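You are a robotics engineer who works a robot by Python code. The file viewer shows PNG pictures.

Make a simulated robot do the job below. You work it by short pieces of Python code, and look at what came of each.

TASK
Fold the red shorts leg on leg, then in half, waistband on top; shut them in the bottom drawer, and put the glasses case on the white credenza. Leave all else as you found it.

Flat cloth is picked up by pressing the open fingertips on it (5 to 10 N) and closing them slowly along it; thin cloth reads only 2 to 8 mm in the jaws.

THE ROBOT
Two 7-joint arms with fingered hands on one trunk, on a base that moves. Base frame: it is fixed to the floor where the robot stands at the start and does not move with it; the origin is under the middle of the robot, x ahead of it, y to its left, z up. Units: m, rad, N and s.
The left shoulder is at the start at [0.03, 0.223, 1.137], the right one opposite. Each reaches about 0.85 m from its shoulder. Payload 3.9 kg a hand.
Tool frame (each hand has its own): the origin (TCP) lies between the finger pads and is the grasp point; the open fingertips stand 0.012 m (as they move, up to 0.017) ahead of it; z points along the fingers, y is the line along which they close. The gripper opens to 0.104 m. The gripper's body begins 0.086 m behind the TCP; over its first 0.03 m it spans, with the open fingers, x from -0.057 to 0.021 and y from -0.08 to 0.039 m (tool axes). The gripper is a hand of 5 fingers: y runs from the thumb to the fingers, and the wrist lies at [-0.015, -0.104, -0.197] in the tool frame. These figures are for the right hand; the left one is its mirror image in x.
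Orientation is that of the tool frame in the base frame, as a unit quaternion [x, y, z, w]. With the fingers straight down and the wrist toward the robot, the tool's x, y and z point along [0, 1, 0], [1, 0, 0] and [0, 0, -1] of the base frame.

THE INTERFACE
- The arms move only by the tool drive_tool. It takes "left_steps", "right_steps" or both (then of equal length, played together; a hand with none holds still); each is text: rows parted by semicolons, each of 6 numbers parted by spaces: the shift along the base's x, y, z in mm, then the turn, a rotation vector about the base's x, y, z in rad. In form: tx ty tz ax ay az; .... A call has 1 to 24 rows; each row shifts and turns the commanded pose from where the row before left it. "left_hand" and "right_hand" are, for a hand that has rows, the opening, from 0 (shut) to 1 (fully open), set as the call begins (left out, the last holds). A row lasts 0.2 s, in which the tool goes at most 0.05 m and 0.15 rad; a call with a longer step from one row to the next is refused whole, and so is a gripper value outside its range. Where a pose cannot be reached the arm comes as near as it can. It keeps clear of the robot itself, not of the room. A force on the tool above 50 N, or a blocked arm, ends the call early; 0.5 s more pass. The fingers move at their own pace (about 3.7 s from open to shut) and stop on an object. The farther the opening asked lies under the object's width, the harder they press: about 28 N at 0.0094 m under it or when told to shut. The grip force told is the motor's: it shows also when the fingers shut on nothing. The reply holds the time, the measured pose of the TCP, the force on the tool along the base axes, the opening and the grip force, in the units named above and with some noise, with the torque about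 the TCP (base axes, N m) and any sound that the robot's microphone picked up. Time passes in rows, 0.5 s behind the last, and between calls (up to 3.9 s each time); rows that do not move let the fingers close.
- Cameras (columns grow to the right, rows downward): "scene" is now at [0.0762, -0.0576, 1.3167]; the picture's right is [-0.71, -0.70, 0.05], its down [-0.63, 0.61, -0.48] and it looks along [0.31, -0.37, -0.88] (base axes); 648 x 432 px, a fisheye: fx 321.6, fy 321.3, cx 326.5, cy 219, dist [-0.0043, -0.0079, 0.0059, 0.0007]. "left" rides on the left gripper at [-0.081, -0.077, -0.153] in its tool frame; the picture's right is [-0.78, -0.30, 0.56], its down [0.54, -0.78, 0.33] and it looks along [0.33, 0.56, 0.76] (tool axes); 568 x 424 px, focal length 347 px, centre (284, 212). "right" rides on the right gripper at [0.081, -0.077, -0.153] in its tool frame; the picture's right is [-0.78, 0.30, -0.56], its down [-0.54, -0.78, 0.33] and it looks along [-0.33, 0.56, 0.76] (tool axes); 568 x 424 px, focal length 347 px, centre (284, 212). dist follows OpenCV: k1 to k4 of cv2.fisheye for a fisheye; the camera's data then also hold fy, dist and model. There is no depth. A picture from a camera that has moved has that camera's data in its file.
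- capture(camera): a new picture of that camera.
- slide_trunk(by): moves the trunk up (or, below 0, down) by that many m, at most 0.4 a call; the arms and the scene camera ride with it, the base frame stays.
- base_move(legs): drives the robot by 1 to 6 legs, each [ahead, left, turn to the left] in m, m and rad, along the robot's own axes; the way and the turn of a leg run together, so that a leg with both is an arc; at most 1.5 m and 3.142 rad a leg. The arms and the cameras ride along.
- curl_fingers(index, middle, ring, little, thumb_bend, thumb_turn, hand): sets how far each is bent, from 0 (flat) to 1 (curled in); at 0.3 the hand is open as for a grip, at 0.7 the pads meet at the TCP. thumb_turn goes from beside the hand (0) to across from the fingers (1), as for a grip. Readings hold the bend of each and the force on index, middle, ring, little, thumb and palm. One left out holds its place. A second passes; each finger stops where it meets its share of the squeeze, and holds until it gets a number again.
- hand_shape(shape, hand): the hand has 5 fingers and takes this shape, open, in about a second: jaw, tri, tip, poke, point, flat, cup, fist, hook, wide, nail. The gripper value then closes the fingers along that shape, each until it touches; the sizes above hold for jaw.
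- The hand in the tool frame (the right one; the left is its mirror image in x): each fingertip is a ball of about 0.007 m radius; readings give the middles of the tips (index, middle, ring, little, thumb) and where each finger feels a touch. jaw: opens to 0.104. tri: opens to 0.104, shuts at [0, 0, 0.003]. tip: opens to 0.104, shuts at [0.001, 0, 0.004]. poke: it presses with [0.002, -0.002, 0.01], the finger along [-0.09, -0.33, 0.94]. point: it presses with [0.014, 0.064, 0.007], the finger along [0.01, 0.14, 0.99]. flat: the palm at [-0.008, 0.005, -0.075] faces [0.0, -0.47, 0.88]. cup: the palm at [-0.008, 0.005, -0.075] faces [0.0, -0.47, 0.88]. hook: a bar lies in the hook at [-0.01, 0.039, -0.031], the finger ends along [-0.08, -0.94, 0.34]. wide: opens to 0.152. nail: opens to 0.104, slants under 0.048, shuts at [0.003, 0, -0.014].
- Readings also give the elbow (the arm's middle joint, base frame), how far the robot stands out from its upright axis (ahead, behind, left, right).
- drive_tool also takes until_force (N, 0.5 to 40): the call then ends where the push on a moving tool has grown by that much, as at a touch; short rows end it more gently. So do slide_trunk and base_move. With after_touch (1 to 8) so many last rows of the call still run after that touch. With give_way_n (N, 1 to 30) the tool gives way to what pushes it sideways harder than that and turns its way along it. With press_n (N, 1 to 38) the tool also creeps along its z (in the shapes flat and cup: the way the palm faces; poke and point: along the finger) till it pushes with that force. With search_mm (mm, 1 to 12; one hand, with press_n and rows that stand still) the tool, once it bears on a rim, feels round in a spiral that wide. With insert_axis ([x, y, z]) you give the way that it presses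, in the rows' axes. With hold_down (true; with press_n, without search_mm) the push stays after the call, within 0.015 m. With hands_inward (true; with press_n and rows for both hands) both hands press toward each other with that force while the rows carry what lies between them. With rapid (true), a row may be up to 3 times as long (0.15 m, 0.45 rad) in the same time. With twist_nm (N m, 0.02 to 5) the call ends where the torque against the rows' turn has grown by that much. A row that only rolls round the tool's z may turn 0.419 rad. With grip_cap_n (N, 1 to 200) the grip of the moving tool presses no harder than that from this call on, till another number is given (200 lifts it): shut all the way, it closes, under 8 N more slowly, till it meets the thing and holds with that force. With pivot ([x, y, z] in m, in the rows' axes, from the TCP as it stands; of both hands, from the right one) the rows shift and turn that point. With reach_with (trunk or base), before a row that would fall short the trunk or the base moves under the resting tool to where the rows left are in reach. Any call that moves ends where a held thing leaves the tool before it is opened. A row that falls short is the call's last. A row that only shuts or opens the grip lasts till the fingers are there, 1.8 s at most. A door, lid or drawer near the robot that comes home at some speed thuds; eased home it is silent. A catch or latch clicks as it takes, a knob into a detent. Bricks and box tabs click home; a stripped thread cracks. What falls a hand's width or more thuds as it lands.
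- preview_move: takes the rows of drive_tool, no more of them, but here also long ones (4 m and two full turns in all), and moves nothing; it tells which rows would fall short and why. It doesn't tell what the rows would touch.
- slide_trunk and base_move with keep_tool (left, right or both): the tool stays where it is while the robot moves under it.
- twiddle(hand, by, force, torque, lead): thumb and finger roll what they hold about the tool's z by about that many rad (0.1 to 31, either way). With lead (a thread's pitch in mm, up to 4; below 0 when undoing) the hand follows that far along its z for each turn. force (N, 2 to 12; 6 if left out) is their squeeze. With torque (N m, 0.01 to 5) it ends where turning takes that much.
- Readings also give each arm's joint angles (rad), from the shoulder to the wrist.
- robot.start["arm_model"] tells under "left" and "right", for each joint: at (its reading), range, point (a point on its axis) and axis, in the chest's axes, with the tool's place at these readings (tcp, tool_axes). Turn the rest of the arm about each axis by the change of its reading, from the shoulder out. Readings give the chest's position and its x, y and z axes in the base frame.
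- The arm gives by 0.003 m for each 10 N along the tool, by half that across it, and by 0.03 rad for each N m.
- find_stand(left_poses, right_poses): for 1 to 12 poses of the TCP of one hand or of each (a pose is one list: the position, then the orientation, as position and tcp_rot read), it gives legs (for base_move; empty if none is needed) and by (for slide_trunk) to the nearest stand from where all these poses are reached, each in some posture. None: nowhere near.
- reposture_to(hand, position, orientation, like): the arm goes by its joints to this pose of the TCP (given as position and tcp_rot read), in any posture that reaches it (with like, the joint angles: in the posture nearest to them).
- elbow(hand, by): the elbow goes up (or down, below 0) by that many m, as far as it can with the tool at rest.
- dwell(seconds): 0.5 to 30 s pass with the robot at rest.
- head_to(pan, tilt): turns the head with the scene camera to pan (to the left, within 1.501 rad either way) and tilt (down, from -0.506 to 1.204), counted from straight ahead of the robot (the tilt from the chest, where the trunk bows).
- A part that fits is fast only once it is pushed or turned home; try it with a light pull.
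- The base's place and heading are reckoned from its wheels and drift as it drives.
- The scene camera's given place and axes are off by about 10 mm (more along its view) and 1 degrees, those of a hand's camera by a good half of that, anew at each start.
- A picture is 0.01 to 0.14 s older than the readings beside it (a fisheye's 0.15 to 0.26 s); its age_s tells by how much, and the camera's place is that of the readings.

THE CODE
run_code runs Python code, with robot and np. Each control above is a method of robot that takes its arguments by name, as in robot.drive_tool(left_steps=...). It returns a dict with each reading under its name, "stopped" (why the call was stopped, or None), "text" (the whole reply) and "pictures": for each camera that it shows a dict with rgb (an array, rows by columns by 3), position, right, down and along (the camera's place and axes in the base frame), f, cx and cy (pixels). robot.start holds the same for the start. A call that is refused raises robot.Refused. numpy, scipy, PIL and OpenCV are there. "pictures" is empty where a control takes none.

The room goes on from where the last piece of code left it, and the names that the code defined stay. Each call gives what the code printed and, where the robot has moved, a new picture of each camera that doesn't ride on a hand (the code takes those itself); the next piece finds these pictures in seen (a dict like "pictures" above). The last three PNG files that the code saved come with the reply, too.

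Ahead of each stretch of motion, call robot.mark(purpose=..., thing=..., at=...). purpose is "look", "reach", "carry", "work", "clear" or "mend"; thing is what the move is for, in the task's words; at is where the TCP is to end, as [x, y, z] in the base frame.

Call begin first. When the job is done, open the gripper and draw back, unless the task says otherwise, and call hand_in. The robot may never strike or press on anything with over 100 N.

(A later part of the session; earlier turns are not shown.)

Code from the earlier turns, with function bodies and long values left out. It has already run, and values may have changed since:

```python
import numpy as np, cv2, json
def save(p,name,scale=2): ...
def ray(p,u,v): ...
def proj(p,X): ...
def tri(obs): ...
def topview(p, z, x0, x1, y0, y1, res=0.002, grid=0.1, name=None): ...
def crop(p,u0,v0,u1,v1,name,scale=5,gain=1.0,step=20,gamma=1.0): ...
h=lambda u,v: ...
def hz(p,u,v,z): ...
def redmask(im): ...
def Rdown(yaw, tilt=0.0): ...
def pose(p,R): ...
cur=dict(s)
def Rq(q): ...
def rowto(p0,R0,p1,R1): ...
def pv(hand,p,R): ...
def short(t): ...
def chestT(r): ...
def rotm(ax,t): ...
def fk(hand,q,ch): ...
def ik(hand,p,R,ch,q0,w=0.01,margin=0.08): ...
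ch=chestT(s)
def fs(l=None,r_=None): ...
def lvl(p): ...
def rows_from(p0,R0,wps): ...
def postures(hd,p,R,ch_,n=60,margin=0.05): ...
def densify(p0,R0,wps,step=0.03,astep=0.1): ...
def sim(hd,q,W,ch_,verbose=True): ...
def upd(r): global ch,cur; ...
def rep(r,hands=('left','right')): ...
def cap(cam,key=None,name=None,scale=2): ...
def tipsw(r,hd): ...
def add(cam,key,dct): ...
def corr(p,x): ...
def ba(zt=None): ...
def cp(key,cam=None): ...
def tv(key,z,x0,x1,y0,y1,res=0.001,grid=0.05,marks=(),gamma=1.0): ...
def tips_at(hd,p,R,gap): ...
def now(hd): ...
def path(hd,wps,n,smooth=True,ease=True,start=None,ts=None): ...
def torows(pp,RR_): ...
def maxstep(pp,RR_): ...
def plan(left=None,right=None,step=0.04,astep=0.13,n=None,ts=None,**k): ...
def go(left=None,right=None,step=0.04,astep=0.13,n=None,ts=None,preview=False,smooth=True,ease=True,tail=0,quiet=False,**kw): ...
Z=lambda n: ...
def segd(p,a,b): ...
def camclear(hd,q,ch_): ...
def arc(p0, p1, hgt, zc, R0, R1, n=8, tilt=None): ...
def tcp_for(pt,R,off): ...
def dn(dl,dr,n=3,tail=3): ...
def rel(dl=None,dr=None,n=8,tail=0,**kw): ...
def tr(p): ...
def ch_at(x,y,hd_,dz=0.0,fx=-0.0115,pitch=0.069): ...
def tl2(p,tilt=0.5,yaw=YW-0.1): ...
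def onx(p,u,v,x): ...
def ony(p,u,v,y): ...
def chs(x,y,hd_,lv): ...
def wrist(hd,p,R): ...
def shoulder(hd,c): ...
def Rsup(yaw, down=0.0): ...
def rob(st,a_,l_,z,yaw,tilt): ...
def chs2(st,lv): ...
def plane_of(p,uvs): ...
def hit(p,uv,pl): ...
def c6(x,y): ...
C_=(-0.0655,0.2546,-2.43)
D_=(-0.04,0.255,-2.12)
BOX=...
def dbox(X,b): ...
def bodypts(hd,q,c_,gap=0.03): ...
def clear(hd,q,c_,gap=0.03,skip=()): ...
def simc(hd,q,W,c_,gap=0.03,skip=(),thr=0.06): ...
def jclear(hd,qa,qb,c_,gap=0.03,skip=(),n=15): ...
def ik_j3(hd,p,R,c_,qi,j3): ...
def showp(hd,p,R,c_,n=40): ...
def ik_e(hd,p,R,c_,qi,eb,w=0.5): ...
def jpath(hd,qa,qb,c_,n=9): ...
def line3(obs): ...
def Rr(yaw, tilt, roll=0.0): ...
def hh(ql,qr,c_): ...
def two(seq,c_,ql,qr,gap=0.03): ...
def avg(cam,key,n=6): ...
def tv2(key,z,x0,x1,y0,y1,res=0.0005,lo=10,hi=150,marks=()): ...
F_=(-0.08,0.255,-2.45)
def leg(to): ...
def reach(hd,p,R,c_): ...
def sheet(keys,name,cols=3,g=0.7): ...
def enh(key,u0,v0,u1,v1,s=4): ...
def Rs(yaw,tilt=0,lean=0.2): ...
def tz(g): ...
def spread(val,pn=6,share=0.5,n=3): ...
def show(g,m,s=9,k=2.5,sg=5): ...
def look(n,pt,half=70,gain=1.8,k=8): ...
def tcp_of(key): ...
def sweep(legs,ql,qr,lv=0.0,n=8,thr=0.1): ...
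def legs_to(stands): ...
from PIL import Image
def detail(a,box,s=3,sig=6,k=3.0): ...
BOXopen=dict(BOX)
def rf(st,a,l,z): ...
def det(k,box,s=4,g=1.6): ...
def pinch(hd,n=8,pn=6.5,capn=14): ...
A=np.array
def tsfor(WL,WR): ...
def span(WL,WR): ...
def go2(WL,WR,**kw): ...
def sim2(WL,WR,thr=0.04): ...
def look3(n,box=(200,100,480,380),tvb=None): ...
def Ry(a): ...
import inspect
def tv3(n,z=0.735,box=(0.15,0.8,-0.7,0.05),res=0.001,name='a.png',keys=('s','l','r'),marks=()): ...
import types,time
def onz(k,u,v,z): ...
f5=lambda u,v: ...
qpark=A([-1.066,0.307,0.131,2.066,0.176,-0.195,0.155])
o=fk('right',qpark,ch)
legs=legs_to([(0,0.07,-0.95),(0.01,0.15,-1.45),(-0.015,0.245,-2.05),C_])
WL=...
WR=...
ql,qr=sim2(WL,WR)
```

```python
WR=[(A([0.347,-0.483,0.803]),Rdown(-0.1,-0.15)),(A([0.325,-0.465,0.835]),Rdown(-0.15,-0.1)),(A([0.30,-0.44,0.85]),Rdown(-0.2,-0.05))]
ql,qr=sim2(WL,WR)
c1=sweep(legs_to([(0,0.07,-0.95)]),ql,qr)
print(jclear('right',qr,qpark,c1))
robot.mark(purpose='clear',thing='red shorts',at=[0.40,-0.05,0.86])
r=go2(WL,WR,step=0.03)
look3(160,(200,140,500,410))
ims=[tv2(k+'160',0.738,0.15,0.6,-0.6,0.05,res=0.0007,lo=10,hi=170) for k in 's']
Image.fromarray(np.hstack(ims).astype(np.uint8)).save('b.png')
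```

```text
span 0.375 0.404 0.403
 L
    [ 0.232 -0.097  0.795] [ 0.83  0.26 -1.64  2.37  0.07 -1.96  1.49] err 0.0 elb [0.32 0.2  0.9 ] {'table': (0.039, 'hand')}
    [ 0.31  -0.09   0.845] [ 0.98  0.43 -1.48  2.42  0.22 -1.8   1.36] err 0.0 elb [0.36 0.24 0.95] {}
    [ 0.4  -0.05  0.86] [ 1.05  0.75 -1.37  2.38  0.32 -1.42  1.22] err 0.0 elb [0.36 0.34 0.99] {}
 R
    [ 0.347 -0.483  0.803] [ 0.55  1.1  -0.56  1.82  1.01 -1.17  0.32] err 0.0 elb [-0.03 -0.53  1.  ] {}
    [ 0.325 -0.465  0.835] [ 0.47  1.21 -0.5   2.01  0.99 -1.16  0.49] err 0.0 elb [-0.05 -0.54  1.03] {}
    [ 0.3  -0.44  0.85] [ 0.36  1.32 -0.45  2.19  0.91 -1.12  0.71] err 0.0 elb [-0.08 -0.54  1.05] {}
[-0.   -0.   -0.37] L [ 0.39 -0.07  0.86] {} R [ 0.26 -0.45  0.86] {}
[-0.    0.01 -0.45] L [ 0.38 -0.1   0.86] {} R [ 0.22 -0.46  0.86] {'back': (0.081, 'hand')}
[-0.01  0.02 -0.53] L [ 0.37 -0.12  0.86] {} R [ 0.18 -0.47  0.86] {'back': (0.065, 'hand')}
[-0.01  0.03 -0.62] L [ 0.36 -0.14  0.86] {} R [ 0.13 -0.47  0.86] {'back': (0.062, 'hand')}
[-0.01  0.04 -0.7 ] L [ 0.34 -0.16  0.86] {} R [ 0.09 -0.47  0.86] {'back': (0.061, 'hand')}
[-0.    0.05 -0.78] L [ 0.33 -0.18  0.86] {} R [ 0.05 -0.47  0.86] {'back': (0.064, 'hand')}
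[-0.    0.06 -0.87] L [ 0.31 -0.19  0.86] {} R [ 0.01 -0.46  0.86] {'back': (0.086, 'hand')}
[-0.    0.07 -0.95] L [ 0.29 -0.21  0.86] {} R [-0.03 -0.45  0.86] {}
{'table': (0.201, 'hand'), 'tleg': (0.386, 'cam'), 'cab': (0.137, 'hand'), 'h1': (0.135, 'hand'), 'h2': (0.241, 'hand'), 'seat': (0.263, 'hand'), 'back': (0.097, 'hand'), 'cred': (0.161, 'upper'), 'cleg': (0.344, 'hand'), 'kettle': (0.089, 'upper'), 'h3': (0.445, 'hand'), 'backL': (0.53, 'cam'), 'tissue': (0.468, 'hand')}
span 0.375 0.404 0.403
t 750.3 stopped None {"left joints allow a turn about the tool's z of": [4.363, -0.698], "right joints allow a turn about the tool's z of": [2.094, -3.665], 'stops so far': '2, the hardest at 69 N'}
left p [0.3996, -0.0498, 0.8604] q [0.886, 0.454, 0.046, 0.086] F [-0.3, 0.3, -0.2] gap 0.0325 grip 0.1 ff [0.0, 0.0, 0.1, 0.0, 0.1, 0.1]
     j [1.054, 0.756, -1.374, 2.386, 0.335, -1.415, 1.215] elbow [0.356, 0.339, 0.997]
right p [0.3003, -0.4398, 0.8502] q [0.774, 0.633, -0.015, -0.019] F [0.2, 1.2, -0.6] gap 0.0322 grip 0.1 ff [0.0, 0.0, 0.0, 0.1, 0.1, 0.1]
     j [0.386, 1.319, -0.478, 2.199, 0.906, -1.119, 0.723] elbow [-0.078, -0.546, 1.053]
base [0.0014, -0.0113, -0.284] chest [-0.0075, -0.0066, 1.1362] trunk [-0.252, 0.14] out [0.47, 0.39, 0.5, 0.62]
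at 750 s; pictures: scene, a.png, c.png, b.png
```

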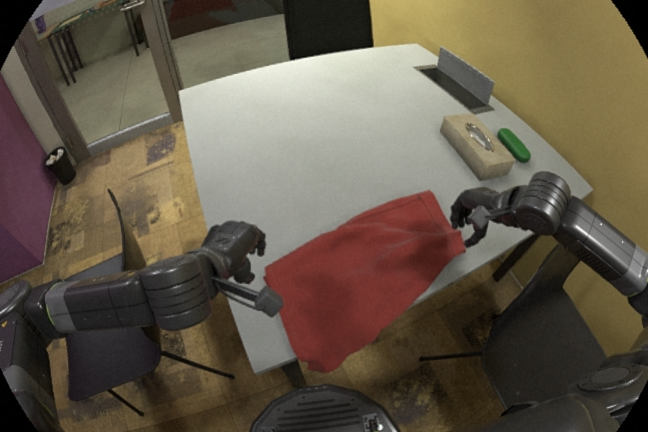

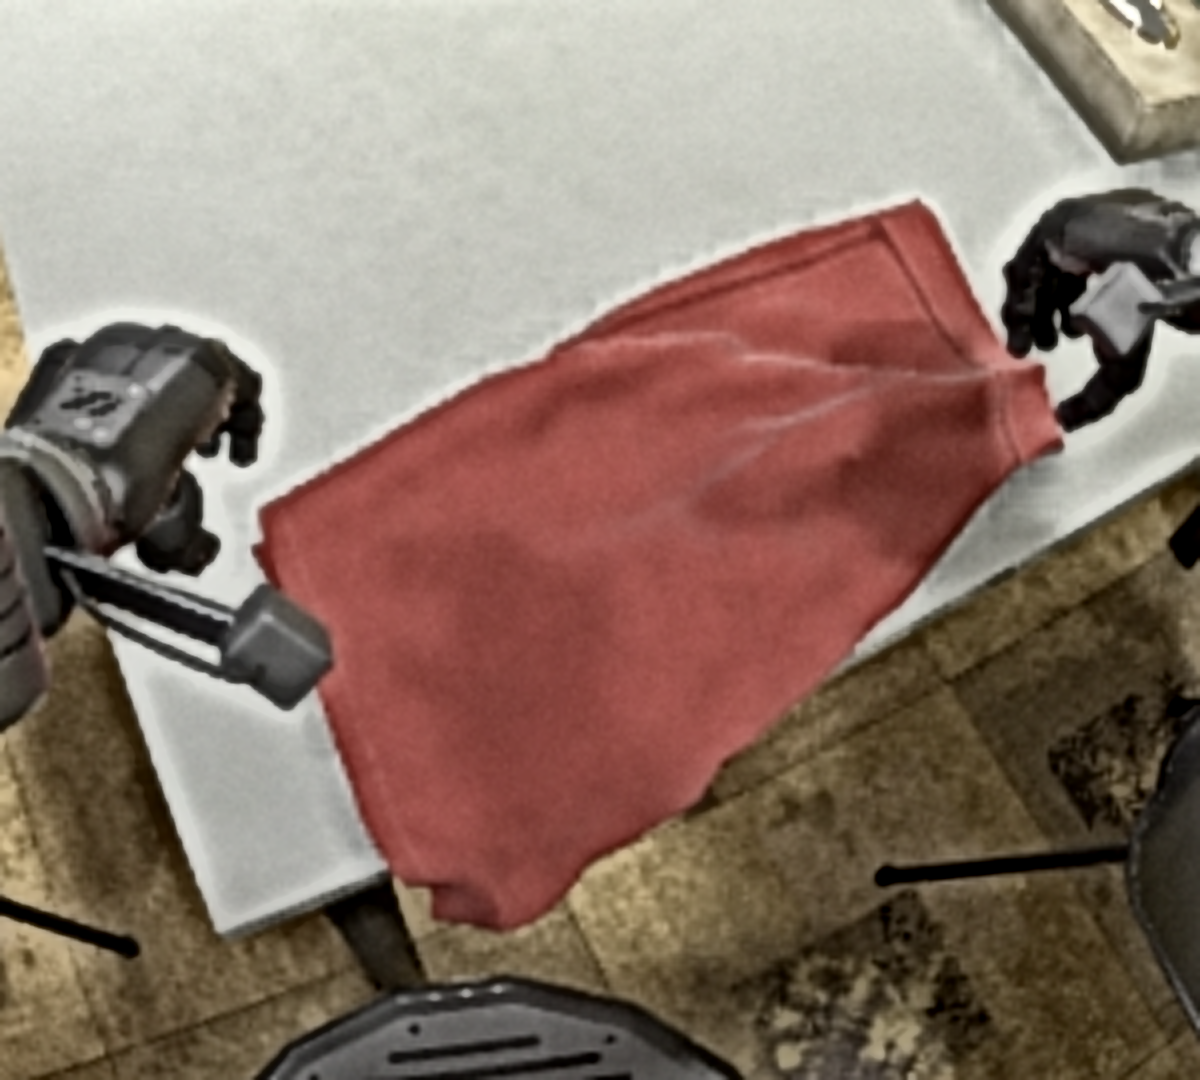

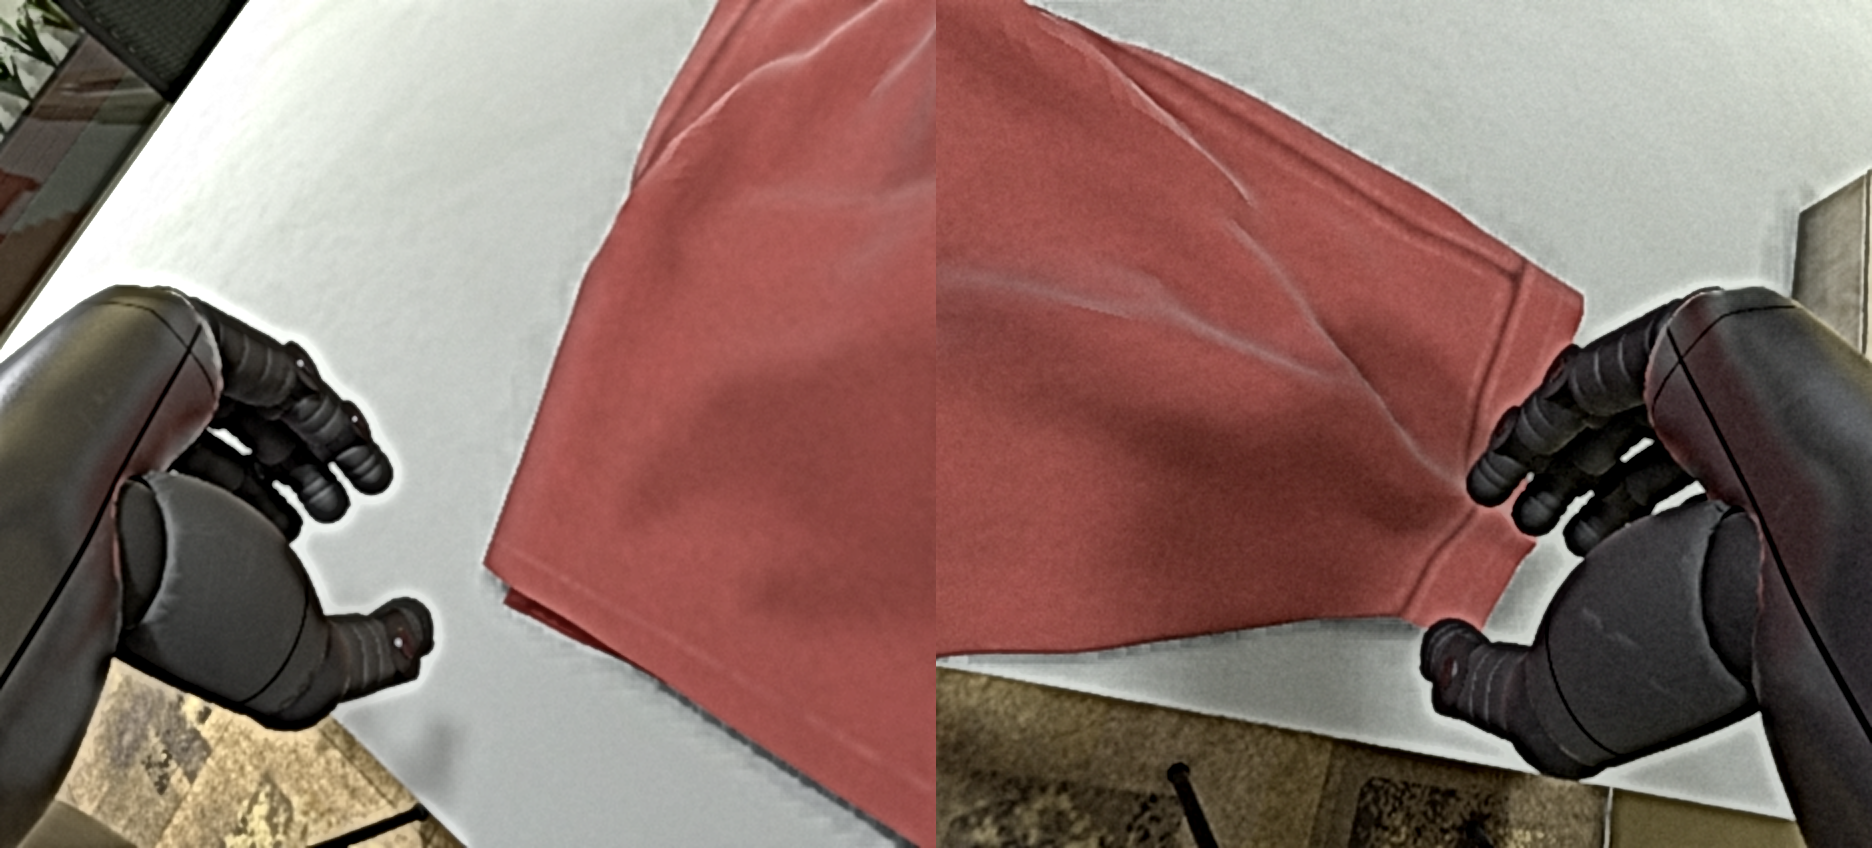

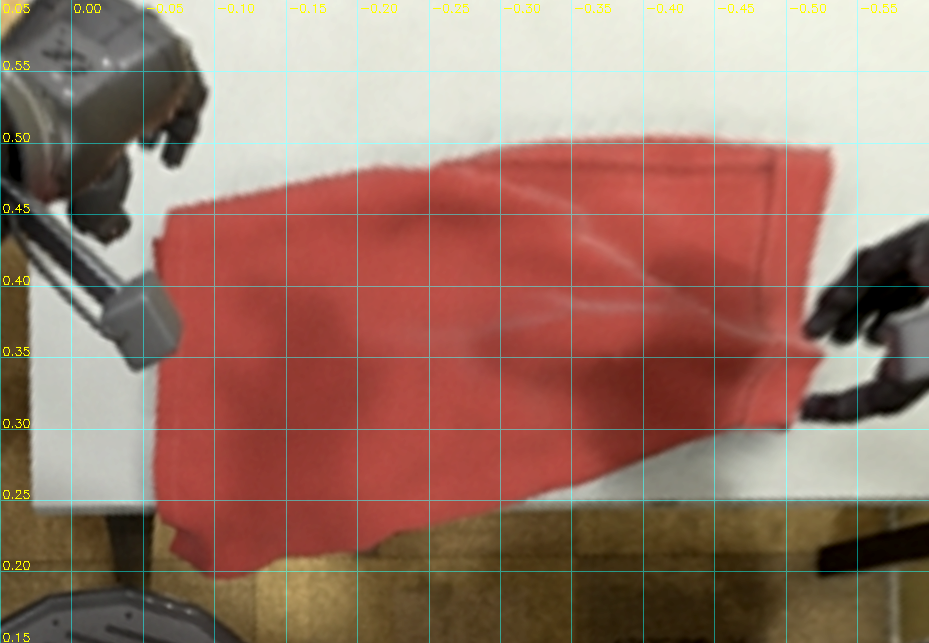

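```python
robot.mark(purpose='reach',thing='bottom drawer',at=[-0.351,-0.237,0.16])
r=robot.base_move(legs=legs_to([(0,0.07,-0.95)])); upd(r); rep(r)
from scipy.spatial.transform import Rotation as Rot
p,Rm,_=fk('right',qpark,ch)
print(p, jclear('right',A(cur['right_joint angles']),qpark,ch))
```

```text
t 752.6 stopped None {'stops so far': '2, the hardest at 69 N'}
left p [0.2885, -0.2048, 0.8601] q [0.985, 0.143, 0.016, 0.096] F [0.0, 0.4, -0.1] gap 0.0325 grip 0.0 ff [0.0, 0.0, 0.1, 0.0, 0.0, 0.0]
     j [1.054, 0.754, -1.372, 2.384, 0.333, -1.414, 1.215] elbow [0.492, 0.131, 0.997]
right p [-0.0283, -0.4522, 0.8502] q [0.937, 0.349, -0.008, -0.023] F [0.8, 0.3, -0.3] gap 0.0322 grip 0.2 ff [0.1, 0.0, 0.0, 0.0, 0.1, 0.1]
     j [0.387, 1.318, -0.478, 2.199, 0.908, -1.121, 0.721] elbow [-0.392, -0.305, 1.053]
base [-0.0015, 0.0771, -0.94] chest [-0.0075, 0.0786, 1.1362] trunk [-0.251, 0.14] out [0.47, 0.39, 0.5, 0.62]
[-0.1804 -0.1989  0.6073] {'table': (0.194, 'hand'), 'tleg': (0.382, 'cam'), 'cab': (0.135, 'hand'), 'h1': (0.133, 'hand'), 'h2': (0.238, 'hand'), 'seat': (0.261, 'hand'), 'back': (0.093, 'hand'), 'cred': (0.157, 'upper'), 'cleg': (0.342, 'hand'), 'kettle': (0.089, 'upper'), 'h3': (0.442, 'hand'), 'backL': (0.527, 'cam'), 'tissue': (0.465, 'hand')}
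at 753 s; pictures: scene
```

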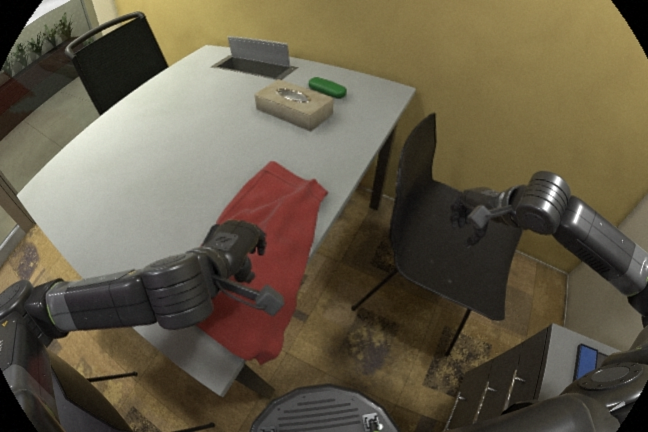

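```python
def Rh(yaw,tilt=0.0,roll=0.0):
    return Rdown(yaw,tilt)@Rot.from_rotvec([0,roll,0]).as_matrix()
def campos(hd,p,R):
    s=1 if hd=='right' else -1
    al=A([-0.33*s,0.56,0.76])
    return p+R@(A([0.081*s,-0.077,-0.153])-0.012*al)
def wristpos(hd,p,R):
    s=1 if hd=='right' else -1
    return p+R@A([-0.015*s,-0.104,-0.197])
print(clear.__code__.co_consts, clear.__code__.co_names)
for lv in (0,-0.1,-0.2,-0.25):
    c=chs2((0,0,0),lv); print(lv,c[0],np.round(c[1][:,0],3))
for st in [(0.05,0.26,-1.0),(0.07,0.25,-1.0),(0.07,0.25,-1.15)]:
  for lv in (0,-0.1):
    c=chs2(st,lv)
    for yl in (-1.57,-1.8):
        print(st,lv,yl,'L',reach('left',A([0.47,-0.30,0.747]),Rdown(yl,0.05),c),'R',reach('right',A([0.318,-0.295,0.747]),Rdown(-1.1,0.05),c))
for yl,yr in [(-1.57,-1.57),(-1.57,-1.1),(-1.75,-1.15),(-1.8,-1.2),(-1.9,-1.25)]:
    print(yl,yr,np.linalg.norm(campos('left',A([0.472,-0.30,0.747]),Rdown(yl,0))-campos('right',A([0.318,-0.295,0.747]),Rdown(yr,0))))
Image.fromarray(tv2('s157',0.736,0.15,0.6,-0.6,0.05,res=0.0007,lo=10,hi=170)).save('b.png')
```

```text
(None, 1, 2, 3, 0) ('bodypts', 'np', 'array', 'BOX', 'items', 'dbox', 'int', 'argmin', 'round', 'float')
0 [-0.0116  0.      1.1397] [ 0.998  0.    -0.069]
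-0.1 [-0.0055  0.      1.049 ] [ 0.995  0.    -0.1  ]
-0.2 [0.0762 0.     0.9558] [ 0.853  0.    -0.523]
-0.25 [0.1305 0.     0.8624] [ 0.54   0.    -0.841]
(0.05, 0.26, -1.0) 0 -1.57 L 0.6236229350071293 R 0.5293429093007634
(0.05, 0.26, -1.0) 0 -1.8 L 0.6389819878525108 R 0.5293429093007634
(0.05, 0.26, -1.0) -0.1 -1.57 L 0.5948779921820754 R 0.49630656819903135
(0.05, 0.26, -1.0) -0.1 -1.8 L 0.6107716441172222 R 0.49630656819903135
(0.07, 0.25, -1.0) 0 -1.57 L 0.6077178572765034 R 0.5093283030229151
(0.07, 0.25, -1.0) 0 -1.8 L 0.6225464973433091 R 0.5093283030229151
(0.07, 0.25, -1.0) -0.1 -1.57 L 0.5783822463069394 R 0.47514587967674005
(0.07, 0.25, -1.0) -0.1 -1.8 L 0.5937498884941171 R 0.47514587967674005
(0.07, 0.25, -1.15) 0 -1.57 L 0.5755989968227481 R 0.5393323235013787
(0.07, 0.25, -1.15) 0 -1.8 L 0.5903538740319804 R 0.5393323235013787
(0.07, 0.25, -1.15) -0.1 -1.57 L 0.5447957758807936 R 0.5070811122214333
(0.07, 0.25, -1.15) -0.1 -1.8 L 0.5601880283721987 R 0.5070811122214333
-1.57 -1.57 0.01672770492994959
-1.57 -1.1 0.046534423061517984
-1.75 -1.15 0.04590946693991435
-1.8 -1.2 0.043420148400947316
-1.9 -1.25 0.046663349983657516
at 753 s; pictures: b.png
```

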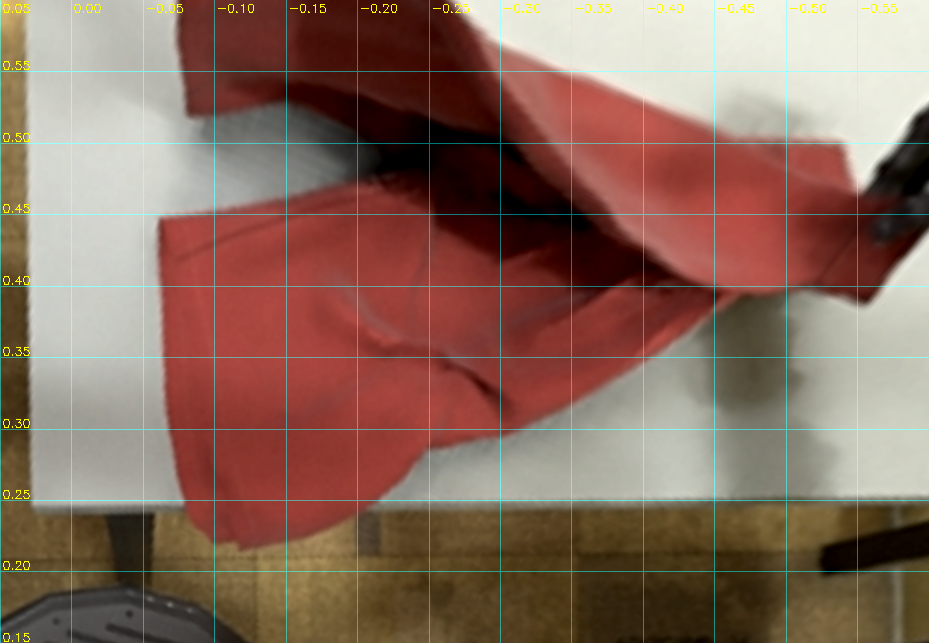

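```python
def rowsto(hd,W):
    p0,R0=now(hd); out=[]
    for p,R in W:
        d=(p-p0)*1000; rv=Rot.from_matrix(R@R0.T).as_rotvec()
        out.append(' '.join('%.1f'%x for x in d)+' '+' '.join('%.4f'%x for x in rv)); p0,R0=p,R
    return '; '.join(out)
h=cur['robot x, y, heading'][2]; b=A(cur['robot x, y, heading'][:2])
fw=A([np.cos(h),np.sin(h),0]); lf=A([-np.sin(h),np.cos(h),0]); o=A([b[0],b[1],0.88])+0.47*fw
def test(s,yl,tl,rl,yr,tr,rr):
    RL=Rh(h+yl,tl,rl); RR=Rh(h+yr,tr,rr)
    WL=[(o+lf*0.16,RL),(o+lf*s/2,RL)]; WR=[(o-lf*0.16,RR),(o-lf*s/2,RR)]
    r=robot.preview_move(left_steps=rowsto('left',WL),right_steps=rowsto('right',WR))
    d=np.linalg.norm(campos('left',*WL[-1])-campos('right',*WR[-1]))
    print((s,yl,tl,rl,yr,tr,rr),'camd %.3f'%d, r['text'][:330].replace('\n',' | '))
print(Rh(0,0,0.15)[:,2])
for s in (0.24,0.21,0.19,0.17,0.15): test(s,0,0,0,0,0,0)
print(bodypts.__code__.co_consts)
```

```text
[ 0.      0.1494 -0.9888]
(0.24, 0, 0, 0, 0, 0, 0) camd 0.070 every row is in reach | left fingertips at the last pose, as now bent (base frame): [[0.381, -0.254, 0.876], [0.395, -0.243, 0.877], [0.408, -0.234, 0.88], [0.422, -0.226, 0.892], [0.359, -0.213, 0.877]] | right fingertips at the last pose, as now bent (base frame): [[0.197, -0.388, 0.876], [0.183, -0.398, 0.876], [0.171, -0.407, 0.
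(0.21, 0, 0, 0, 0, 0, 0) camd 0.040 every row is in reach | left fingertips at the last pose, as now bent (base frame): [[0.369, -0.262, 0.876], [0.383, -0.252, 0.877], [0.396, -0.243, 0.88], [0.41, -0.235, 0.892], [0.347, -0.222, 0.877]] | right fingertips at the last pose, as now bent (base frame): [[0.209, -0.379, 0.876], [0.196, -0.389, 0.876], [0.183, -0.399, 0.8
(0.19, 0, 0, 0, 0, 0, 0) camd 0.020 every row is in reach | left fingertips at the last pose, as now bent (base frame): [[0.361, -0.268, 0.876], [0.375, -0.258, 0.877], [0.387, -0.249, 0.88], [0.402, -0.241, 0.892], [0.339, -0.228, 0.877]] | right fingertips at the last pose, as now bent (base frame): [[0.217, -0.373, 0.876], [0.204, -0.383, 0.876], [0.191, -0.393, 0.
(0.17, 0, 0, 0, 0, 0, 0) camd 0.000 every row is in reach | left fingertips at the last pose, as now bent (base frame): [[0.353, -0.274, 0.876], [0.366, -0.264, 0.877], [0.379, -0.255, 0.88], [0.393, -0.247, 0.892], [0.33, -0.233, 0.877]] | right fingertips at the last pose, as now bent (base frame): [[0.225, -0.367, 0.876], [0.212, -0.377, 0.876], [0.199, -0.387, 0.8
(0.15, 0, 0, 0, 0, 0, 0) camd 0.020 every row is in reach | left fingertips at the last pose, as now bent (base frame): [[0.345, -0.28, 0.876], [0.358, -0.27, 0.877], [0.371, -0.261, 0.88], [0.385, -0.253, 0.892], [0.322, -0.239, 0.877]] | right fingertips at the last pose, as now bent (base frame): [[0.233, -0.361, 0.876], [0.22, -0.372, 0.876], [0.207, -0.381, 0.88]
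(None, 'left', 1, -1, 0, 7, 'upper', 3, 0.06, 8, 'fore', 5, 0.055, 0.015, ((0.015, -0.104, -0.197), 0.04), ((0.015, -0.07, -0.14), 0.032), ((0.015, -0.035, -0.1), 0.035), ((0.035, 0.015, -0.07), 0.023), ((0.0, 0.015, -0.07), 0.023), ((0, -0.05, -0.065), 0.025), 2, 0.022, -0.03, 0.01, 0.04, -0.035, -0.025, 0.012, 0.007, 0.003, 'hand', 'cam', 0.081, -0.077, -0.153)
at 753 s; pictures: scene
```

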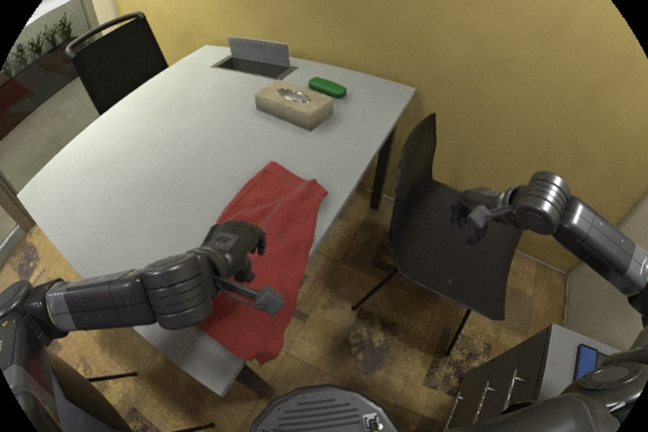

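```python
def test(s,yl,tl,rl,yr,tr,rr):
    RL=Rh(h+yl,tl,rl); RR=Rh(h+yr,tr,rr)
    WL=[(o+lf*0.16,RL),(o+lf*s/2,RL)]; WR=[(o-lf*0.16,RR),(o-lf*s/2,RR)]
    r=robot.preview_move(left_steps=rowsto('left',WL),right_steps=rowsto('right',WR))
    d=np.linalg.norm(campos('left',*WL[-1])-campos('right',*WR[-1]))
    print((s,yl,tl,rl,yr,tr,rr),'camd %.3f'%d, [l[:260] for l in r['text'].split('\n') if 'fingertips at' not in l][:3])
for s in (0.13,0.11,0.09,0.07,0.04,0.0): test(s,0,0,0,0,0,0)
```

```text
(0.13, 0, 0, 0, 0, 0, 0) camd 0.040 ['every row is in reach']
(0.11, 0, 0, 0, 0, 0, 0) camd 0.060 ['every row is in reach']
(0.09, 0, 0, 0, 0, 0, 0) camd 0.080 ['every row is in reach']
(0.07, 0, 0, 0, 0, 0, 0) camd 0.100 ['every row is in reach']
(0.04, 0, 0, 0, 0, 0, 0) camd 0.130 ['left hand would fall short: row 2 (row 2: the arm would meet the other arm; short by 0.009 m and 0.0 rad; another posture of the arm reaches the last pose; with reach_with the robot looks for a place from which the rows are in reach)']
(0.0, 0, 0, 0, 0, 0, 0) camd 0.170 ['left hand would fall short: row 2 (row 2: the arm would meet the other arm; short by 0.029 m and 0.0 rad; another posture of the arm reaches the last pose; with reach_with the robot looks for a place from which the rows are in reach)', 'right hand would fall short: row 2 (row 2: the arm would meet the other arm; short by 0.02 m and 0.0 rad; another posture of the arm reaches the last pose; with reach_with the robot looks for a place from which the rows are in reach)']
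at 753 s; pictures: scene
```

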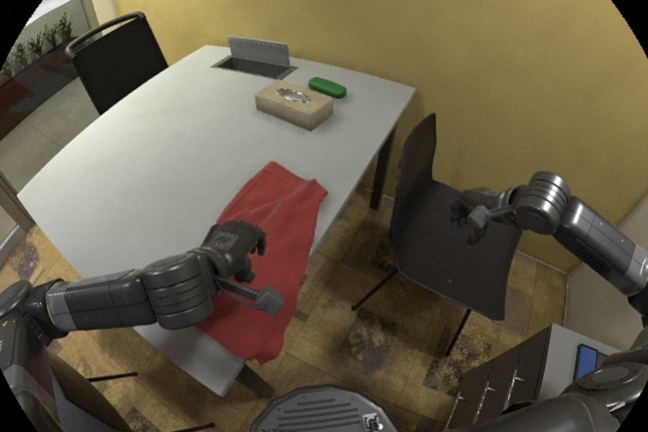

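```python
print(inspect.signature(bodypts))
bp=bodypts('right',A(cur['right_joint angles']),ch,0.03)
print(type(bp),len(bp))
p,Rm,_=fk('right',A(cur['right_joint angles']),ch)
for x in bp: 
    print(x[0] if isinstance(x[0],str) else '', [ (np.round(Rm.T@(y-p),3) if isinstance(y,np.ndarray) and y.shape==(3,) else y) for y in x])
```

```text
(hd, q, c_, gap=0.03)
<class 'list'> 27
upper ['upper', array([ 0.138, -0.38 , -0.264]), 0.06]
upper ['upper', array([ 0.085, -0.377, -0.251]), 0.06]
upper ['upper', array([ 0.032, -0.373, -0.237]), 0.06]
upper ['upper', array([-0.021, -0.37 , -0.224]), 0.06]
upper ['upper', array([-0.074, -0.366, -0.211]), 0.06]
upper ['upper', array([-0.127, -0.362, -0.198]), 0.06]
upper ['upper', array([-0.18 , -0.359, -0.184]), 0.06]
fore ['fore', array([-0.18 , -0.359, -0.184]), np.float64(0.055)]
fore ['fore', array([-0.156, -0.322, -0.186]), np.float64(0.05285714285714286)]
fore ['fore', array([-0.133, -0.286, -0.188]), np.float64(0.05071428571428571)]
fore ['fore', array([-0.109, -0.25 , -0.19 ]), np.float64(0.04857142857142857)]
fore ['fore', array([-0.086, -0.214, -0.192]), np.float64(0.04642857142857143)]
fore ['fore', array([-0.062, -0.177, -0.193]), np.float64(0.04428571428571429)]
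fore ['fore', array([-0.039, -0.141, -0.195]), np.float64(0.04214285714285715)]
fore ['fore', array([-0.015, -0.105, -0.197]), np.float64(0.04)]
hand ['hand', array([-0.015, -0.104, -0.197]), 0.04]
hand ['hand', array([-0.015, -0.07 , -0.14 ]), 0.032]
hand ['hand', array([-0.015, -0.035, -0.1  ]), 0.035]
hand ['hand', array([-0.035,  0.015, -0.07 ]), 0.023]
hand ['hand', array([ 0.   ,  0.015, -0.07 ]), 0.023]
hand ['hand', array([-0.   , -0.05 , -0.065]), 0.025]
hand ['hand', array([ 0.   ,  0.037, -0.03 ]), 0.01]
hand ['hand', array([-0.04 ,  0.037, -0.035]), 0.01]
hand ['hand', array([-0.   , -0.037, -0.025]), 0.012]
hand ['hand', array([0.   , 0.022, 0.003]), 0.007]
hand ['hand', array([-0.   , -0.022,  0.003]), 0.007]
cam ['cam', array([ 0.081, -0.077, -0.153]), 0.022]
at 753 s; pictures: none, as the robot has not moved
```

```python
BOXshut=dict(BOX)
HP=[(np.round(Rm.T@(x[1]-p),4),x[2]) for x in bp if x[0]=='hand']
HP=[(a_,r_) for a_,r_ in HP[:6]]+[(A([0,0.022,-0.03]),0.01),(A([-0.04,0.022,-0.035]),0.012),(A([0,-0.03,-0.025]),0.012),(A([0,0.007,0.003]),0.007),(A([-0.042,0.01,-0.012]),0.008)]
HP+=[(A([0.085,-0.084,-0.162]),0.023),(A([0.055,-0.09,-0.17]),0.012),(A([0.03,-0.095,-0.175]),0.012)]
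HPp=A([x[0] for x in HP]); HPr=A([x[1] for x in HP])
def hpts(hd,p,R):
    s=A([1,1,1]) if hd=='right' else A([-1,1,1])
    return p+(HPp*s)@R.T
def dboxes(pts,rad,boxes):
    out={}
    for k,(lo,hi) in boxes.items():
        d=np.linalg.norm(np.maximum(np.maximum(A(lo)-pts,pts-A(hi)),0),axis=1)-rad
        out[k]=d.min()
    return out
def hh(pl,Rl,pr,Rr):
    a_=hpts('left',pl,Rl); b_=hpts('right',pr,Rr)
    return (np.linalg.norm(a_[:,None]-b_[None],axis=2)-HPr[:,None]-HPr[None]).min()
from scipy.optimize import differential_evolution as de
def station(y,z,sep,xc=None):
    def f(v,ret=False):
        x,yl,tl,rl,yr,tr,rr=v
        pl=A([x+sep/2,y,z]); pr=A([x-sep/2,y,z]); Rl=Rh(yl,tl,rl); Rr=Rh(yr,tr,rr)
        dl=dboxes(hpts('left',pl,Rl),HPr,BOXopen); dr=dboxes(hpts('right',pr,Rr),HPr,BOXopen); d=hh(pl,Rl,pr,Rr)
        m=min(min(dl.values()),min(dr.values()),d+0.008)
        if ret: return min(dl,key=dl.get),round(min(dl.values()),3),min(dr,key=dr.get),round(min(dr.values()),3),round(d,3)
        return -min(m,0.025)+0.01*((yl+1.7)**2+(yr+1.5)**2+(tl-0.1)**2+(tr-0.1)**2+rl**2+rr**2)
    s=de(f,[(-0.24,-0.16) if xc is None else (xc-1e-4,xc+1e-4),(-2.2,-1.3),(-0.5,0.5),(-0.3,0.3),(-2.0,-1.0),(-0.5,0.5),(-0.3,0.3)],seed=1,maxiter=60,popsize=12,tol=1e-6)
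    print(y,z,sep,np.round(s.x,3),f(s.x,True))
t0=time.time()
for y,z in [(-0.39,0.33),(-0.30,0.21),(-0.23,0.14),(-0.18,0.105)]:
    station(y,z,0.152)
print(time.time()-t0)
```

```text
-0.39 0.33 0.152 [-0.164 -1.765  0.218 -0.022 -1.502 -0.022  0.096] ('dfront', np.float64(0.041), 'h1', np.float64(0.032), np.float64(0.017))
-0.3 0.21 0.152 [-0.184 -1.647 -0.065 -0.017 -1.478  0.24  -0.092] ('dfront', np.float64(0.026), 'h2', np.float64(0.038), np.float64(0.017))
-0.23 0.14 0.152 [-0.23  -1.573 -0.114  0.046 -1.557  0.143 -0.103] ('dinner', np.float64(0.062), 'dnear', np.float64(0.025), np.float64(0.017))
-0.18 0.105 0.152 [-0.218 -1.839 -0.182 -0.106 -1.592 -0.399  0.07 ] ('dnear', np.float64(0.025), 'cab', np.float64(0.027), np.float64(0.017))
8.700538396835327
at 753 s; pictures: none, as the robot has not moved
```

```python
RNG={hd:A(robot.start['arm_model'][hd]['range']) for hd in('left','right')}
def lerp(a_,b_,t):
    return (a_[0]+(b_[0]-a_[0])*t, Rot.from_rotvec(Rot.from_matrix(b_[1]@a_[1].T).as_rotvec()*t).as_matrix()@a_[1])
def armclear(hd,q,c,boxes):
    bp_=[x for x in bodypts(hd,q,c,0.0) if x[0] in('upper','fore')]
    pts=A([x[1] for x in bp_]); rad=A([x[2] for x in bp_])
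    return dboxes(pts,rad,boxes)
def simseq(ql,qr,c0,seq,boxes,thr=0.04,n=6):
    # seq: list of (chest or None, (pL,RL), (pR,RR))
    q={'left':ql,'right':qr}; c=c0
    prev={hd:fk(hd,q[hd],c)[:2] for hd in q}
    for c1,L,R_ in seq:
        c1=c if c1 is None else c1; tgt={'left':L,'right':R_}; worst={}; err={'left':0,'right':0}; hmin=9
        for i in range(1,n+1):
            ci=lerp(c,c1,i/n); ps={}
            for hd in q:
                pp=lerp(prev[hd],tgt[hd],i/n); ps[hd]=pp
                o_=ik(hd,pp[0],pp[1],ci,q[hd]); q[hd]=o_[0] if isinstance(o_,tuple) else o_
                err[hd]=max(err[hd],np.linalg.norm(fk(hd,q[hd],ci)[0]-pp[0]))
                for nm,d in (('a',armclear(hd,q[hd],ci,boxes)),('h',dboxes(hpts(hd,*pp),HPr,boxes))):
                    for k_,v in d.items():
                        if v<thr: worst[hd[0]+nm+':'+k_]=round(float(min(v,worst.get(hd[0]+nm+':'+k_,9))),3)
            hmin=min(hmin,hh(*ps['left'],*ps['right']))
        c=c1; prev=dict(tgt)
        for hd in q:
            print('  ',hd[0],np.round(tgt[hd][0],3),np.round(q[hd],2),'mrg %.2f err %.3f'%(min((q[hd]-RNG[hd][:,0]).min(),(RNG[hd][:,1]-q[hd]).min()),err[hd]),'elb',np.round(fk(hd,q[hd],c)[2][3],2))
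        print('      hh %.3f'%hmin,worst)
    return q['left'],q['right'],c
BO=dict(BOXopen); BO['backL']=BOXshut['backL']; BO['tissue']=BOXshut['tissue']; BO['items']=((-0.9,-0.44,0.657),(-0.42,-0.06,0.76))
S1=(0.06,0.26,-1.15); c1=chs2(S1,0)
PL=(A([0.472,-0.30,0.747]),Rh(-1.72,0.04,-0.14)); PR=(A([0.32,-0.292,0.747]),Rh(-1.3,0.04,0.14))
print(PL[1][:,2],PR[1][:,2],hh(*PL,*PR))
showp('left',*PL,c1); showp('right',*PR,c1)
```

```text
[-0.1439 -0.0184 -0.9894] [ 0.1451 -0.0008 -0.9894] 0.0248048320146307
    [ 1.03 -0.05  0.26  0.59 -2.81  1.1   2.36] elb [0.38 0.07 0.97] m 0.05 {'table': (0.006, 'hand')}
    [ 1.03  0.11 -0.28  0.59  0.79 -1.01 -0.62] elb [0.42 0.08 0.97] m 0.51 {'table': (0.006, 'hand')}
    [ 1.04 -0.07  0.36  0.59  0.25 -1.11 -0.82] elb [0.38 0.06 0.97] m 0.33 {'table': (0.006, 'hand')}
    [ 1.06  0.17 -0.52  0.59  0.99 -0.96 -0.56] elb [0.43 0.09 0.97] m 0.56 {'table': (0.006, 'hand')}
    [ 1.07 -0.13  0.58  0.59  0.06 -1.12 -0.89] elb [0.36 0.05 0.97] m 0.27 {'table': (0.006, 'hand')}
    [ 1.07  0.2  -0.62  0.59 -2.07  0.93  2.6 ] elb [0.44 0.09 0.98] m 0.4 {'table': (0.006, 'hand')}
    [ 1.08  0.21 -0.65  0.59  1.1  -0.92 -0.54] elb [0.44 0.09 0.98] m 0.56 {'table': (0.006, 'hand')}
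    [ 1.17 -0.22  1.07  0.59  2.81  1.1   2.09] elb [0.35 0.04 1.  ] m 0.05 {'table': (0.006, 'hand')}
    [ 1.22  0.3  -1.27  0.59  1.65 -0.74 -0.49] elb [0.47 0.09 1.01] m 0.56 {'table': (0.006, 'hand')}
    [ 1.32 -0.26  1.63  0.59  2.37  1.02  1.93] elb [0.34 0.02 1.04] m 0.15 {'table': (0.006, 'hand')}
    [ 1.36  0.31 -1.75  0.59 -1.    0.61  2.58] elb [0.48 0.08 1.04] m 0.42 {'table': (0.006, 'hand')}
    [ 1.44 -0.22  2.07  0.59  2.01  0.91  1.84] elb [0.36 0.02 1.06] m 0.18 {'table': (0.006, 'hand')}
    [ 1.46 -0.21  2.14  0.59 -1.19 -0.89 -1.32] elb [0.36 0.02 1.07] m 0.19 {'table': (0.006, 'hand')}
    [ 1.48 -0.2   2.22  0.59  1.88  0.87  1.82] elb [0.36 0.02 1.07] m 0.2 {'table': (0.006, 'hand')}
    [ 1.5   0.24 -2.34  0.59 -0.24  0.51  2.32] elb [0.46 0.06 1.08] m 0.23 {'table': (0.006, 'hand')}
    [ 1.52 -0.16  2.44  0.59  1.68  0.8   1.8 ] elb [0.37 0.02 1.08] m 0.12 {'table': (0.006, 'hand')}
    [ 0.64 -0.29 -0.26  1.17  2.81  1.14 -2.56] elb [0.04 0.02 0.89] m 0.05 {'table': (0.006, 'hand')}
    [ 0.63 -0.34 -0.19  1.17 -0.38 -1.12  0.52] elb [0.05 0.03 0.89] m 0.06 {'table': (0.006, 'hand')}
    [ 0.63 -0.35 -0.18  1.17  2.75  1.12 -2.63] elb [0.05 0.03 0.89] m 0.05 {'table': (0.006, 'hand')}
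    [ 0.73 -0.1  -0.59  1.17 -0.09 -1.19  0.83] elb [-0.   -0.03  0.89] m 0.3 {'table': (0.006, 'hand')}
    [ 1.03  0.13 -1.21  1.17 -2.81  1.14 -1.88] elb [-0.04 -0.11  0.96] m 0.05 {'table': (0.006, 'hand')}
    [ 1.04  0.14 -1.24  1.17  0.34 -1.14  1.28] elb [-0.04 -0.12  0.96] m 0.54 {'table': (0.006, 'hand')}
    [ 1.37  0.15 -1.82  1.17 -2.46  0.96 -1.51] elb [-0.03 -0.15  1.05] m 0.4 {'table': (0.006, 'hand')}
    [ 1.44  0.13 -1.94  1.17  0.74 -0.91  1.71] elb [-0.02 -0.16  1.07] m 0.53 {'table': (0.006, 'hand')}
    [ 1.52  0.09 -2.09  1.17 -2.32  0.85 -1.35] elb [-0.01 -0.16  1.09] m 0.48 {'table': (0.006, 'hand')}
    [ 1.61  0.03 -2.27  1.17  0.92 -0.75  1.9 ] elb [ 0.01 -0.15  1.12] m 0.29 {'table': (0.006, 'hand')}
    [ 1.71 -0.08 -2.52  1.17 -2.09  0.61 -1.1 ] elb [ 0.04 -0.14  1.15] m 0.05 {'table': (0.006, 'hand')}
at 753 s; pictures: none, as the robot has not moved
```

```python
def ik1(hd,pp,c,q0):
    o_=ik(hd,pp[0],pp[1],c,A(q0)); return o_[0] if isinstance(o_,tuple) else o_
def carry(pp,st0,st1):
    d=st1[2]-st0[2]; Rz=Rot.from_rotvec([0,0,d]).as_matrix()
    return (Rz@(pp[0]-A([st0[0],st0[1],0]))+A([st1[0],st1[1],0]),Rz@pp[1])
S2=(-0.05,0.257,-1.8)
for lv in (-0.1,):
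    c1=chs2(S1,lv)
    ql=ik1('left',PL,c1,[1.1,0.1,-0.5,0.9,0.8,-1.1,-0.4]); qr=ik1('right',PR,c1,[0.8,-0.05,-0.6,1.3,0.0,-1.3,0.8])
    UL=(A([0.472,-0.29,1.0]),Rh(-1.72,0.3,-0.1)); UR=(A([0.32,-0.285,1.0]),Rh(-1.4,0.1,0.1))
    ql,qr,c=simseq(ql,qr,c1,[(None,PL,PR),(None,UL,UR)],BO)
    c2=chs2(S2,lv); print('after turn',carry(UL,S1,S2)[0],carry(UR,S1,S2)[0])
    xl,xr=-0.098,-0.25
    seq=[(None,(A([xl+0.02,-0.37,0.85]),Rh(-2.0,0.3,-0.05)),(A([xr+0.03,-0.33,0.85]),Rh(-1.7,0.03,0.1))),
         (None,(A([xl,-0.36,0.56]),Rh(-1.8,0.25,0)),(A([xr,-0.36,0.56]),Rh(-1.52,-0.02,0.08))),
         (chs2(S2,-0.2),(A([xl,-0.36,0.46]),Rh(-1.8,0.25,0)),(A([xr,-0.36,0.46]),Rh(-1.52,-0.02,0.08))),
         (chs2(S2,-0.25),(A([xl,-0.36,0.36]),Rh(-1.8,0.25,0)),(A([xr,-0.36,0.36]),Rh(-1.52,-0.02,0.08))),
         (None,(A([xl-0.005,-0.39,0.325]),Rh(-1.78,0.22,0)),(A([xr-0.005,-0.39,0.325]),Rh(-1.52,-0.05,0.08))),
         (None,(A([xl-0.015,-0.31,0.22]),Rh(-1.8,0.1,0)),(A([xr-0.015,-0.31,0.22]),Rh(-1.55,-0.17,0.06))),
         (None,(A([xl-0.02,-0.235,0.145]),Rh(-1.82,-0.02,-0.05)),(A([xr-0.02,-0.235,0.145]),Rh(-1.57,-0.28,0.06))),
         (None,(A([xl-0.02,-0.18,0.105]),Rh(-1.84,-0.13,-0.08)),(A([xr-0.02,-0.18,0.105]),Rh(-1.58,-0.37,0.06)))]
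    simseq(ql,qr,c2,seq,BO)
```

```text
l [ 0.472 -0.3    0.747] [ 1.09  0.22 -0.43  0.9   0.86 -1.21 -0.37] mrg 0.62 err 0.000 elb [0.45 0.09 0.88]
   r [ 0.32  -0.292  0.747] [ 0.86 -0.08 -0.6   1.36 -0.02 -1.45  0.81] mrg 0.32 err 0.000 elb [ 0.   -0.06  0.82]
      hh 0.025 {'la:backL': 0.019, 'lh:table': 0.007, 'rh:table': 0.007}
   l [ 0.472 -0.29   1.   ] [ 1.32  0.3  -0.33  1.24  0.91 -1.45 -0.16] mrg 0.56 err 0.000 elb [0.49 0.08 0.95]
   r [ 0.32  -0.285  1.   ] [ 1.34 -0.21 -0.5   1.35 -0.01 -1.93  0.77] mrg 0.08 err 0.000 elb [ 0.07 -0.11  0.96]
      hh 0.016 {'la:backL': 0.021}
after turn [-0.0549 -0.4302  1.    ] [-0.1728 -0.3342  1.    ]
   l [-0.078 -0.37   0.85 ] [ 0.86  0.28 -0.46  1.73  0.35 -1.36  0.37] mrg 0.65 err 0.000 elb [ 0.19 -0.07  0.83]
   r [-0.22 -0.33  0.85] [ 1.01 -0.   -0.46  1.49  0.23 -1.64  0.46] mrg 0.37 err 0.000 elb [-0.32  0.01  0.86]
      hh 0.013 {}
   l [-0.098 -0.36   0.56 ] [ 0.55  0.08 -0.56  1.17 -0.25 -0.77  0.72] mrg 0.48 err 0.000 elb [0.14 0.02 0.76]
   r [-0.25 -0.36  0.56] [ 0.88 -0.03 -0.51  0.67  0.38 -0.78  0.06] mrg 0.37 err 0.000 elb [-0.31  0.03  0.83]
      hh 0.019 {'la:table': 0.016}
   l [-0.098 -0.36   0.46 ] [ 0.76  0.11 -0.51  1.53 -0.31 -0.89  0.66] mrg 0.51 err 0.000 elb [0.15 0.01 0.62]
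   r [-0.25 -0.36  0.46] [ 1.04  0.06 -0.47  1.23  0.24 -1.01  0.17] mrg 0.46 err 0.000 elb [-0.34  0.04  0.65]
      hh 0.024 {'la:table': 0.031, 'ra:cab': 0.015, 'rh:h1': 0.035}
   l [-0.098 -0.36   0.36 ] [ 1.07  0.09 -0.47  1.69 -0.36 -0.92  0.6 ] mrg 0.49 err 0.000 elb [0.14 0.01 0.5 ]
   r [-0.25 -0.36  0.36] [ 1.35  0.06 -0.42  1.44  0.17 -1.1   0.17] mrg 0.46 err 0.000 elb [-0.34  0.04  0.53]
      hh 0.024 {'la:table': 0.035, 'ra:cab': 0.014, 'ra:h1': -0.0, 'rh:h1': 0.019}
   l [-0.103 -0.39   0.325] [ 1.16  0.05 -0.45  1.47 -0.36 -0.84  0.64] mrg 0.45 err 0.000 elb [ 0.13 -0.01  0.51]
   r [-0.255 -0.39   0.325] [ 1.45  0.02 -0.42  1.17  0.2  -0.98  0.13] mrg 0.42 err 0.000 elb [-0.33  0.    0.54]
      hh 0.021 {'ra:cab': 0.009, 'ra:h1': -0.002, 'rh:h1': 0.019, 'rh:h2': 0.036}
   l [-0.113 -0.31   0.22 ] [ 1.05 -0.01 -0.47  1.26 -0.49 -0.68  0.76] mrg 0.39 err 0.000 elb [0.11 0.03 0.5 ]
   r [-0.265 -0.31   0.22 ] [ 1.31  0.04 -0.44  1.06  0.16 -0.85  0.15] mrg 0.44 err 0.000 elb [-0.33  0.05  0.52]
      hh 0.021 {'lh:dfront': 0.031, 'ra:cab': 0.01, 'ra:h1': 0.007, 'rh:h1': 0.034, 'rh:h2': 0.016, 'ra:h2': 0.015}
   l [-0.118 -0.235  0.145] [ 1.   -0.06 -0.48  1.06 -0.53 -0.55  0.84] mrg 0.34 err 0.000 elb [0.1  0.05 0.5 ]
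   r [-0.27  -0.235  0.145] [ 1.22  0.05 -0.44  0.92  0.16 -0.74  0.15] mrg 0.45 err 0.000 elb [-0.33  0.07  0.51]
      hh 0.022 {'lh:dfront': 0.022, 'lh:dinner': 0.026, 'ra:cab': 0.019, 'ra:h2': 0.003, 'rh:h2': 0.01, 'la:dfront': 0.023}
   l [-0.118 -0.18   0.105] [ 0.98 -0.08 -0.49  0.93 -0.49 -0.5   0.84] mrg 0.32 err 0.000 elb [0.1  0.05 0.5 ]
   r [-0.27  -0.18   0.105] [ 1.18  0.05 -0.45  0.83  0.16 -0.7   0.15] mrg 0.45 err 0.000 elb [-0.32  0.09  0.51]
      hh 0.020 {'la:dfront': 0.002, 'lh:dfront': 0.005, 'lh:dinner': 0.019, 'ra:cab': 0.027, 'ra:h2': 0.009, 'rh:h2': 0.021, 'lh:dnear': 0.017, 'la:dnear': 0.031}
at 753 s; pictures: none, as the robot has not moved
```

```python
p,Rm,_=fk('right',qpark,ch)
robot.mark(purpose='reach',thing='bottom drawer',at=[-0.351,-0.237,0.16])
r=robot.reposture_to(hand='right',position=list(p),orientation=list(Rot.from_matrix(Rm).as_quat()),like=list(qpark)); upd(r); rep(r,('right',))
legs=legs_to([(0.01,0.15,-1.45),(-0.015,0.245,-2.05),C_]); print(legs)
c_=sweep(legs,A(cur['left_joint angles']),A(cur['right_joint angles']),n=3)
```

```text
Traceback (most recent call last):
  File "code319", line 4, in <module>
    r=robot.reposture_to(hand='right',position=list(p),orientation=list(Rot.from_matrix(Rm).as_quat()),like=list(qpark)); upd(r); rep(r,('right',))
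                                                                                                                                  ~~~^^^^^^^^^^^^^^
  File "code19", line 9, in rep
    print('t',r.get('time'),'stopped',r.get('stopped'),{k:v for k,v in r.items() if k not in s and k not in('text',)})
                                                                                    ^^^^^^^^^^
TypeError: argument of type 'float' is not iterable
at 757 s; pictures: scene
```

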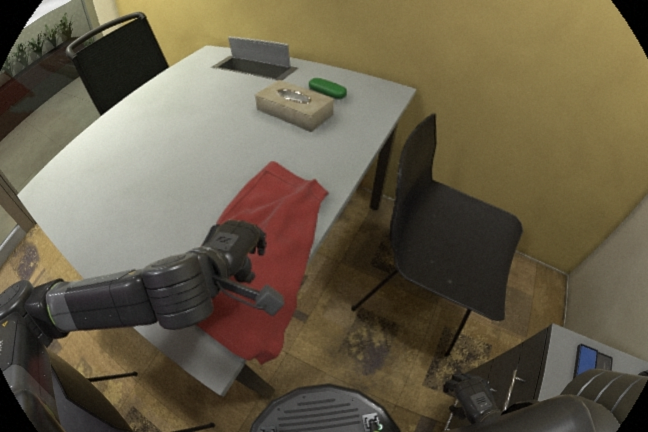

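```python
import dis
def globs(code):
    out=set(i.argval for i in dis.get_instructions(code) if i.opname in('LOAD_GLOBAL','LOAD_NAME'))
    for c__ in code.co_consts:
        if isinstance(c__,types.CodeType): out|=globs(c__)
    return out
import builtins
for n_,f_ in list(globals().items()):
    if isinstance(f_,types.FunctionType) and f_.__module__==rep.__module__:
        g=[x for x in globs(f_.__code__) if not hasattr(builtins,x) and not isinstance(globals().get(x),(types.FunctionType,types.ModuleType,type)) and x not in('robot','cur','P','A','ch')]
        if g: print(n_,g)
```

```text
hz ['h']
fk ['AM']
ik ['AM']
postures ['AM', 'rng']
rep ['s']
add ['h', 'OBS']
ba ['KN', 'OBS']
cp ['CAL']
tr ['TH', 'RRs']
dn ['F0']
tl2 ['THo']
chs ['TR']
chs2 ['TR']
plane_of ['h']
hit ['h']
clear ['BOX']
ik_j3 ['AM']
ik_e ['AM']
line3 ['h']
hh ['HPr']
test ['o', 'h', 'lf']
hpts ['HPp']
station ['HPr', 'BOXopen']
simseq ['HPr', 'RNG']
at 757 s; pictures: none, as the robot has not moved
```

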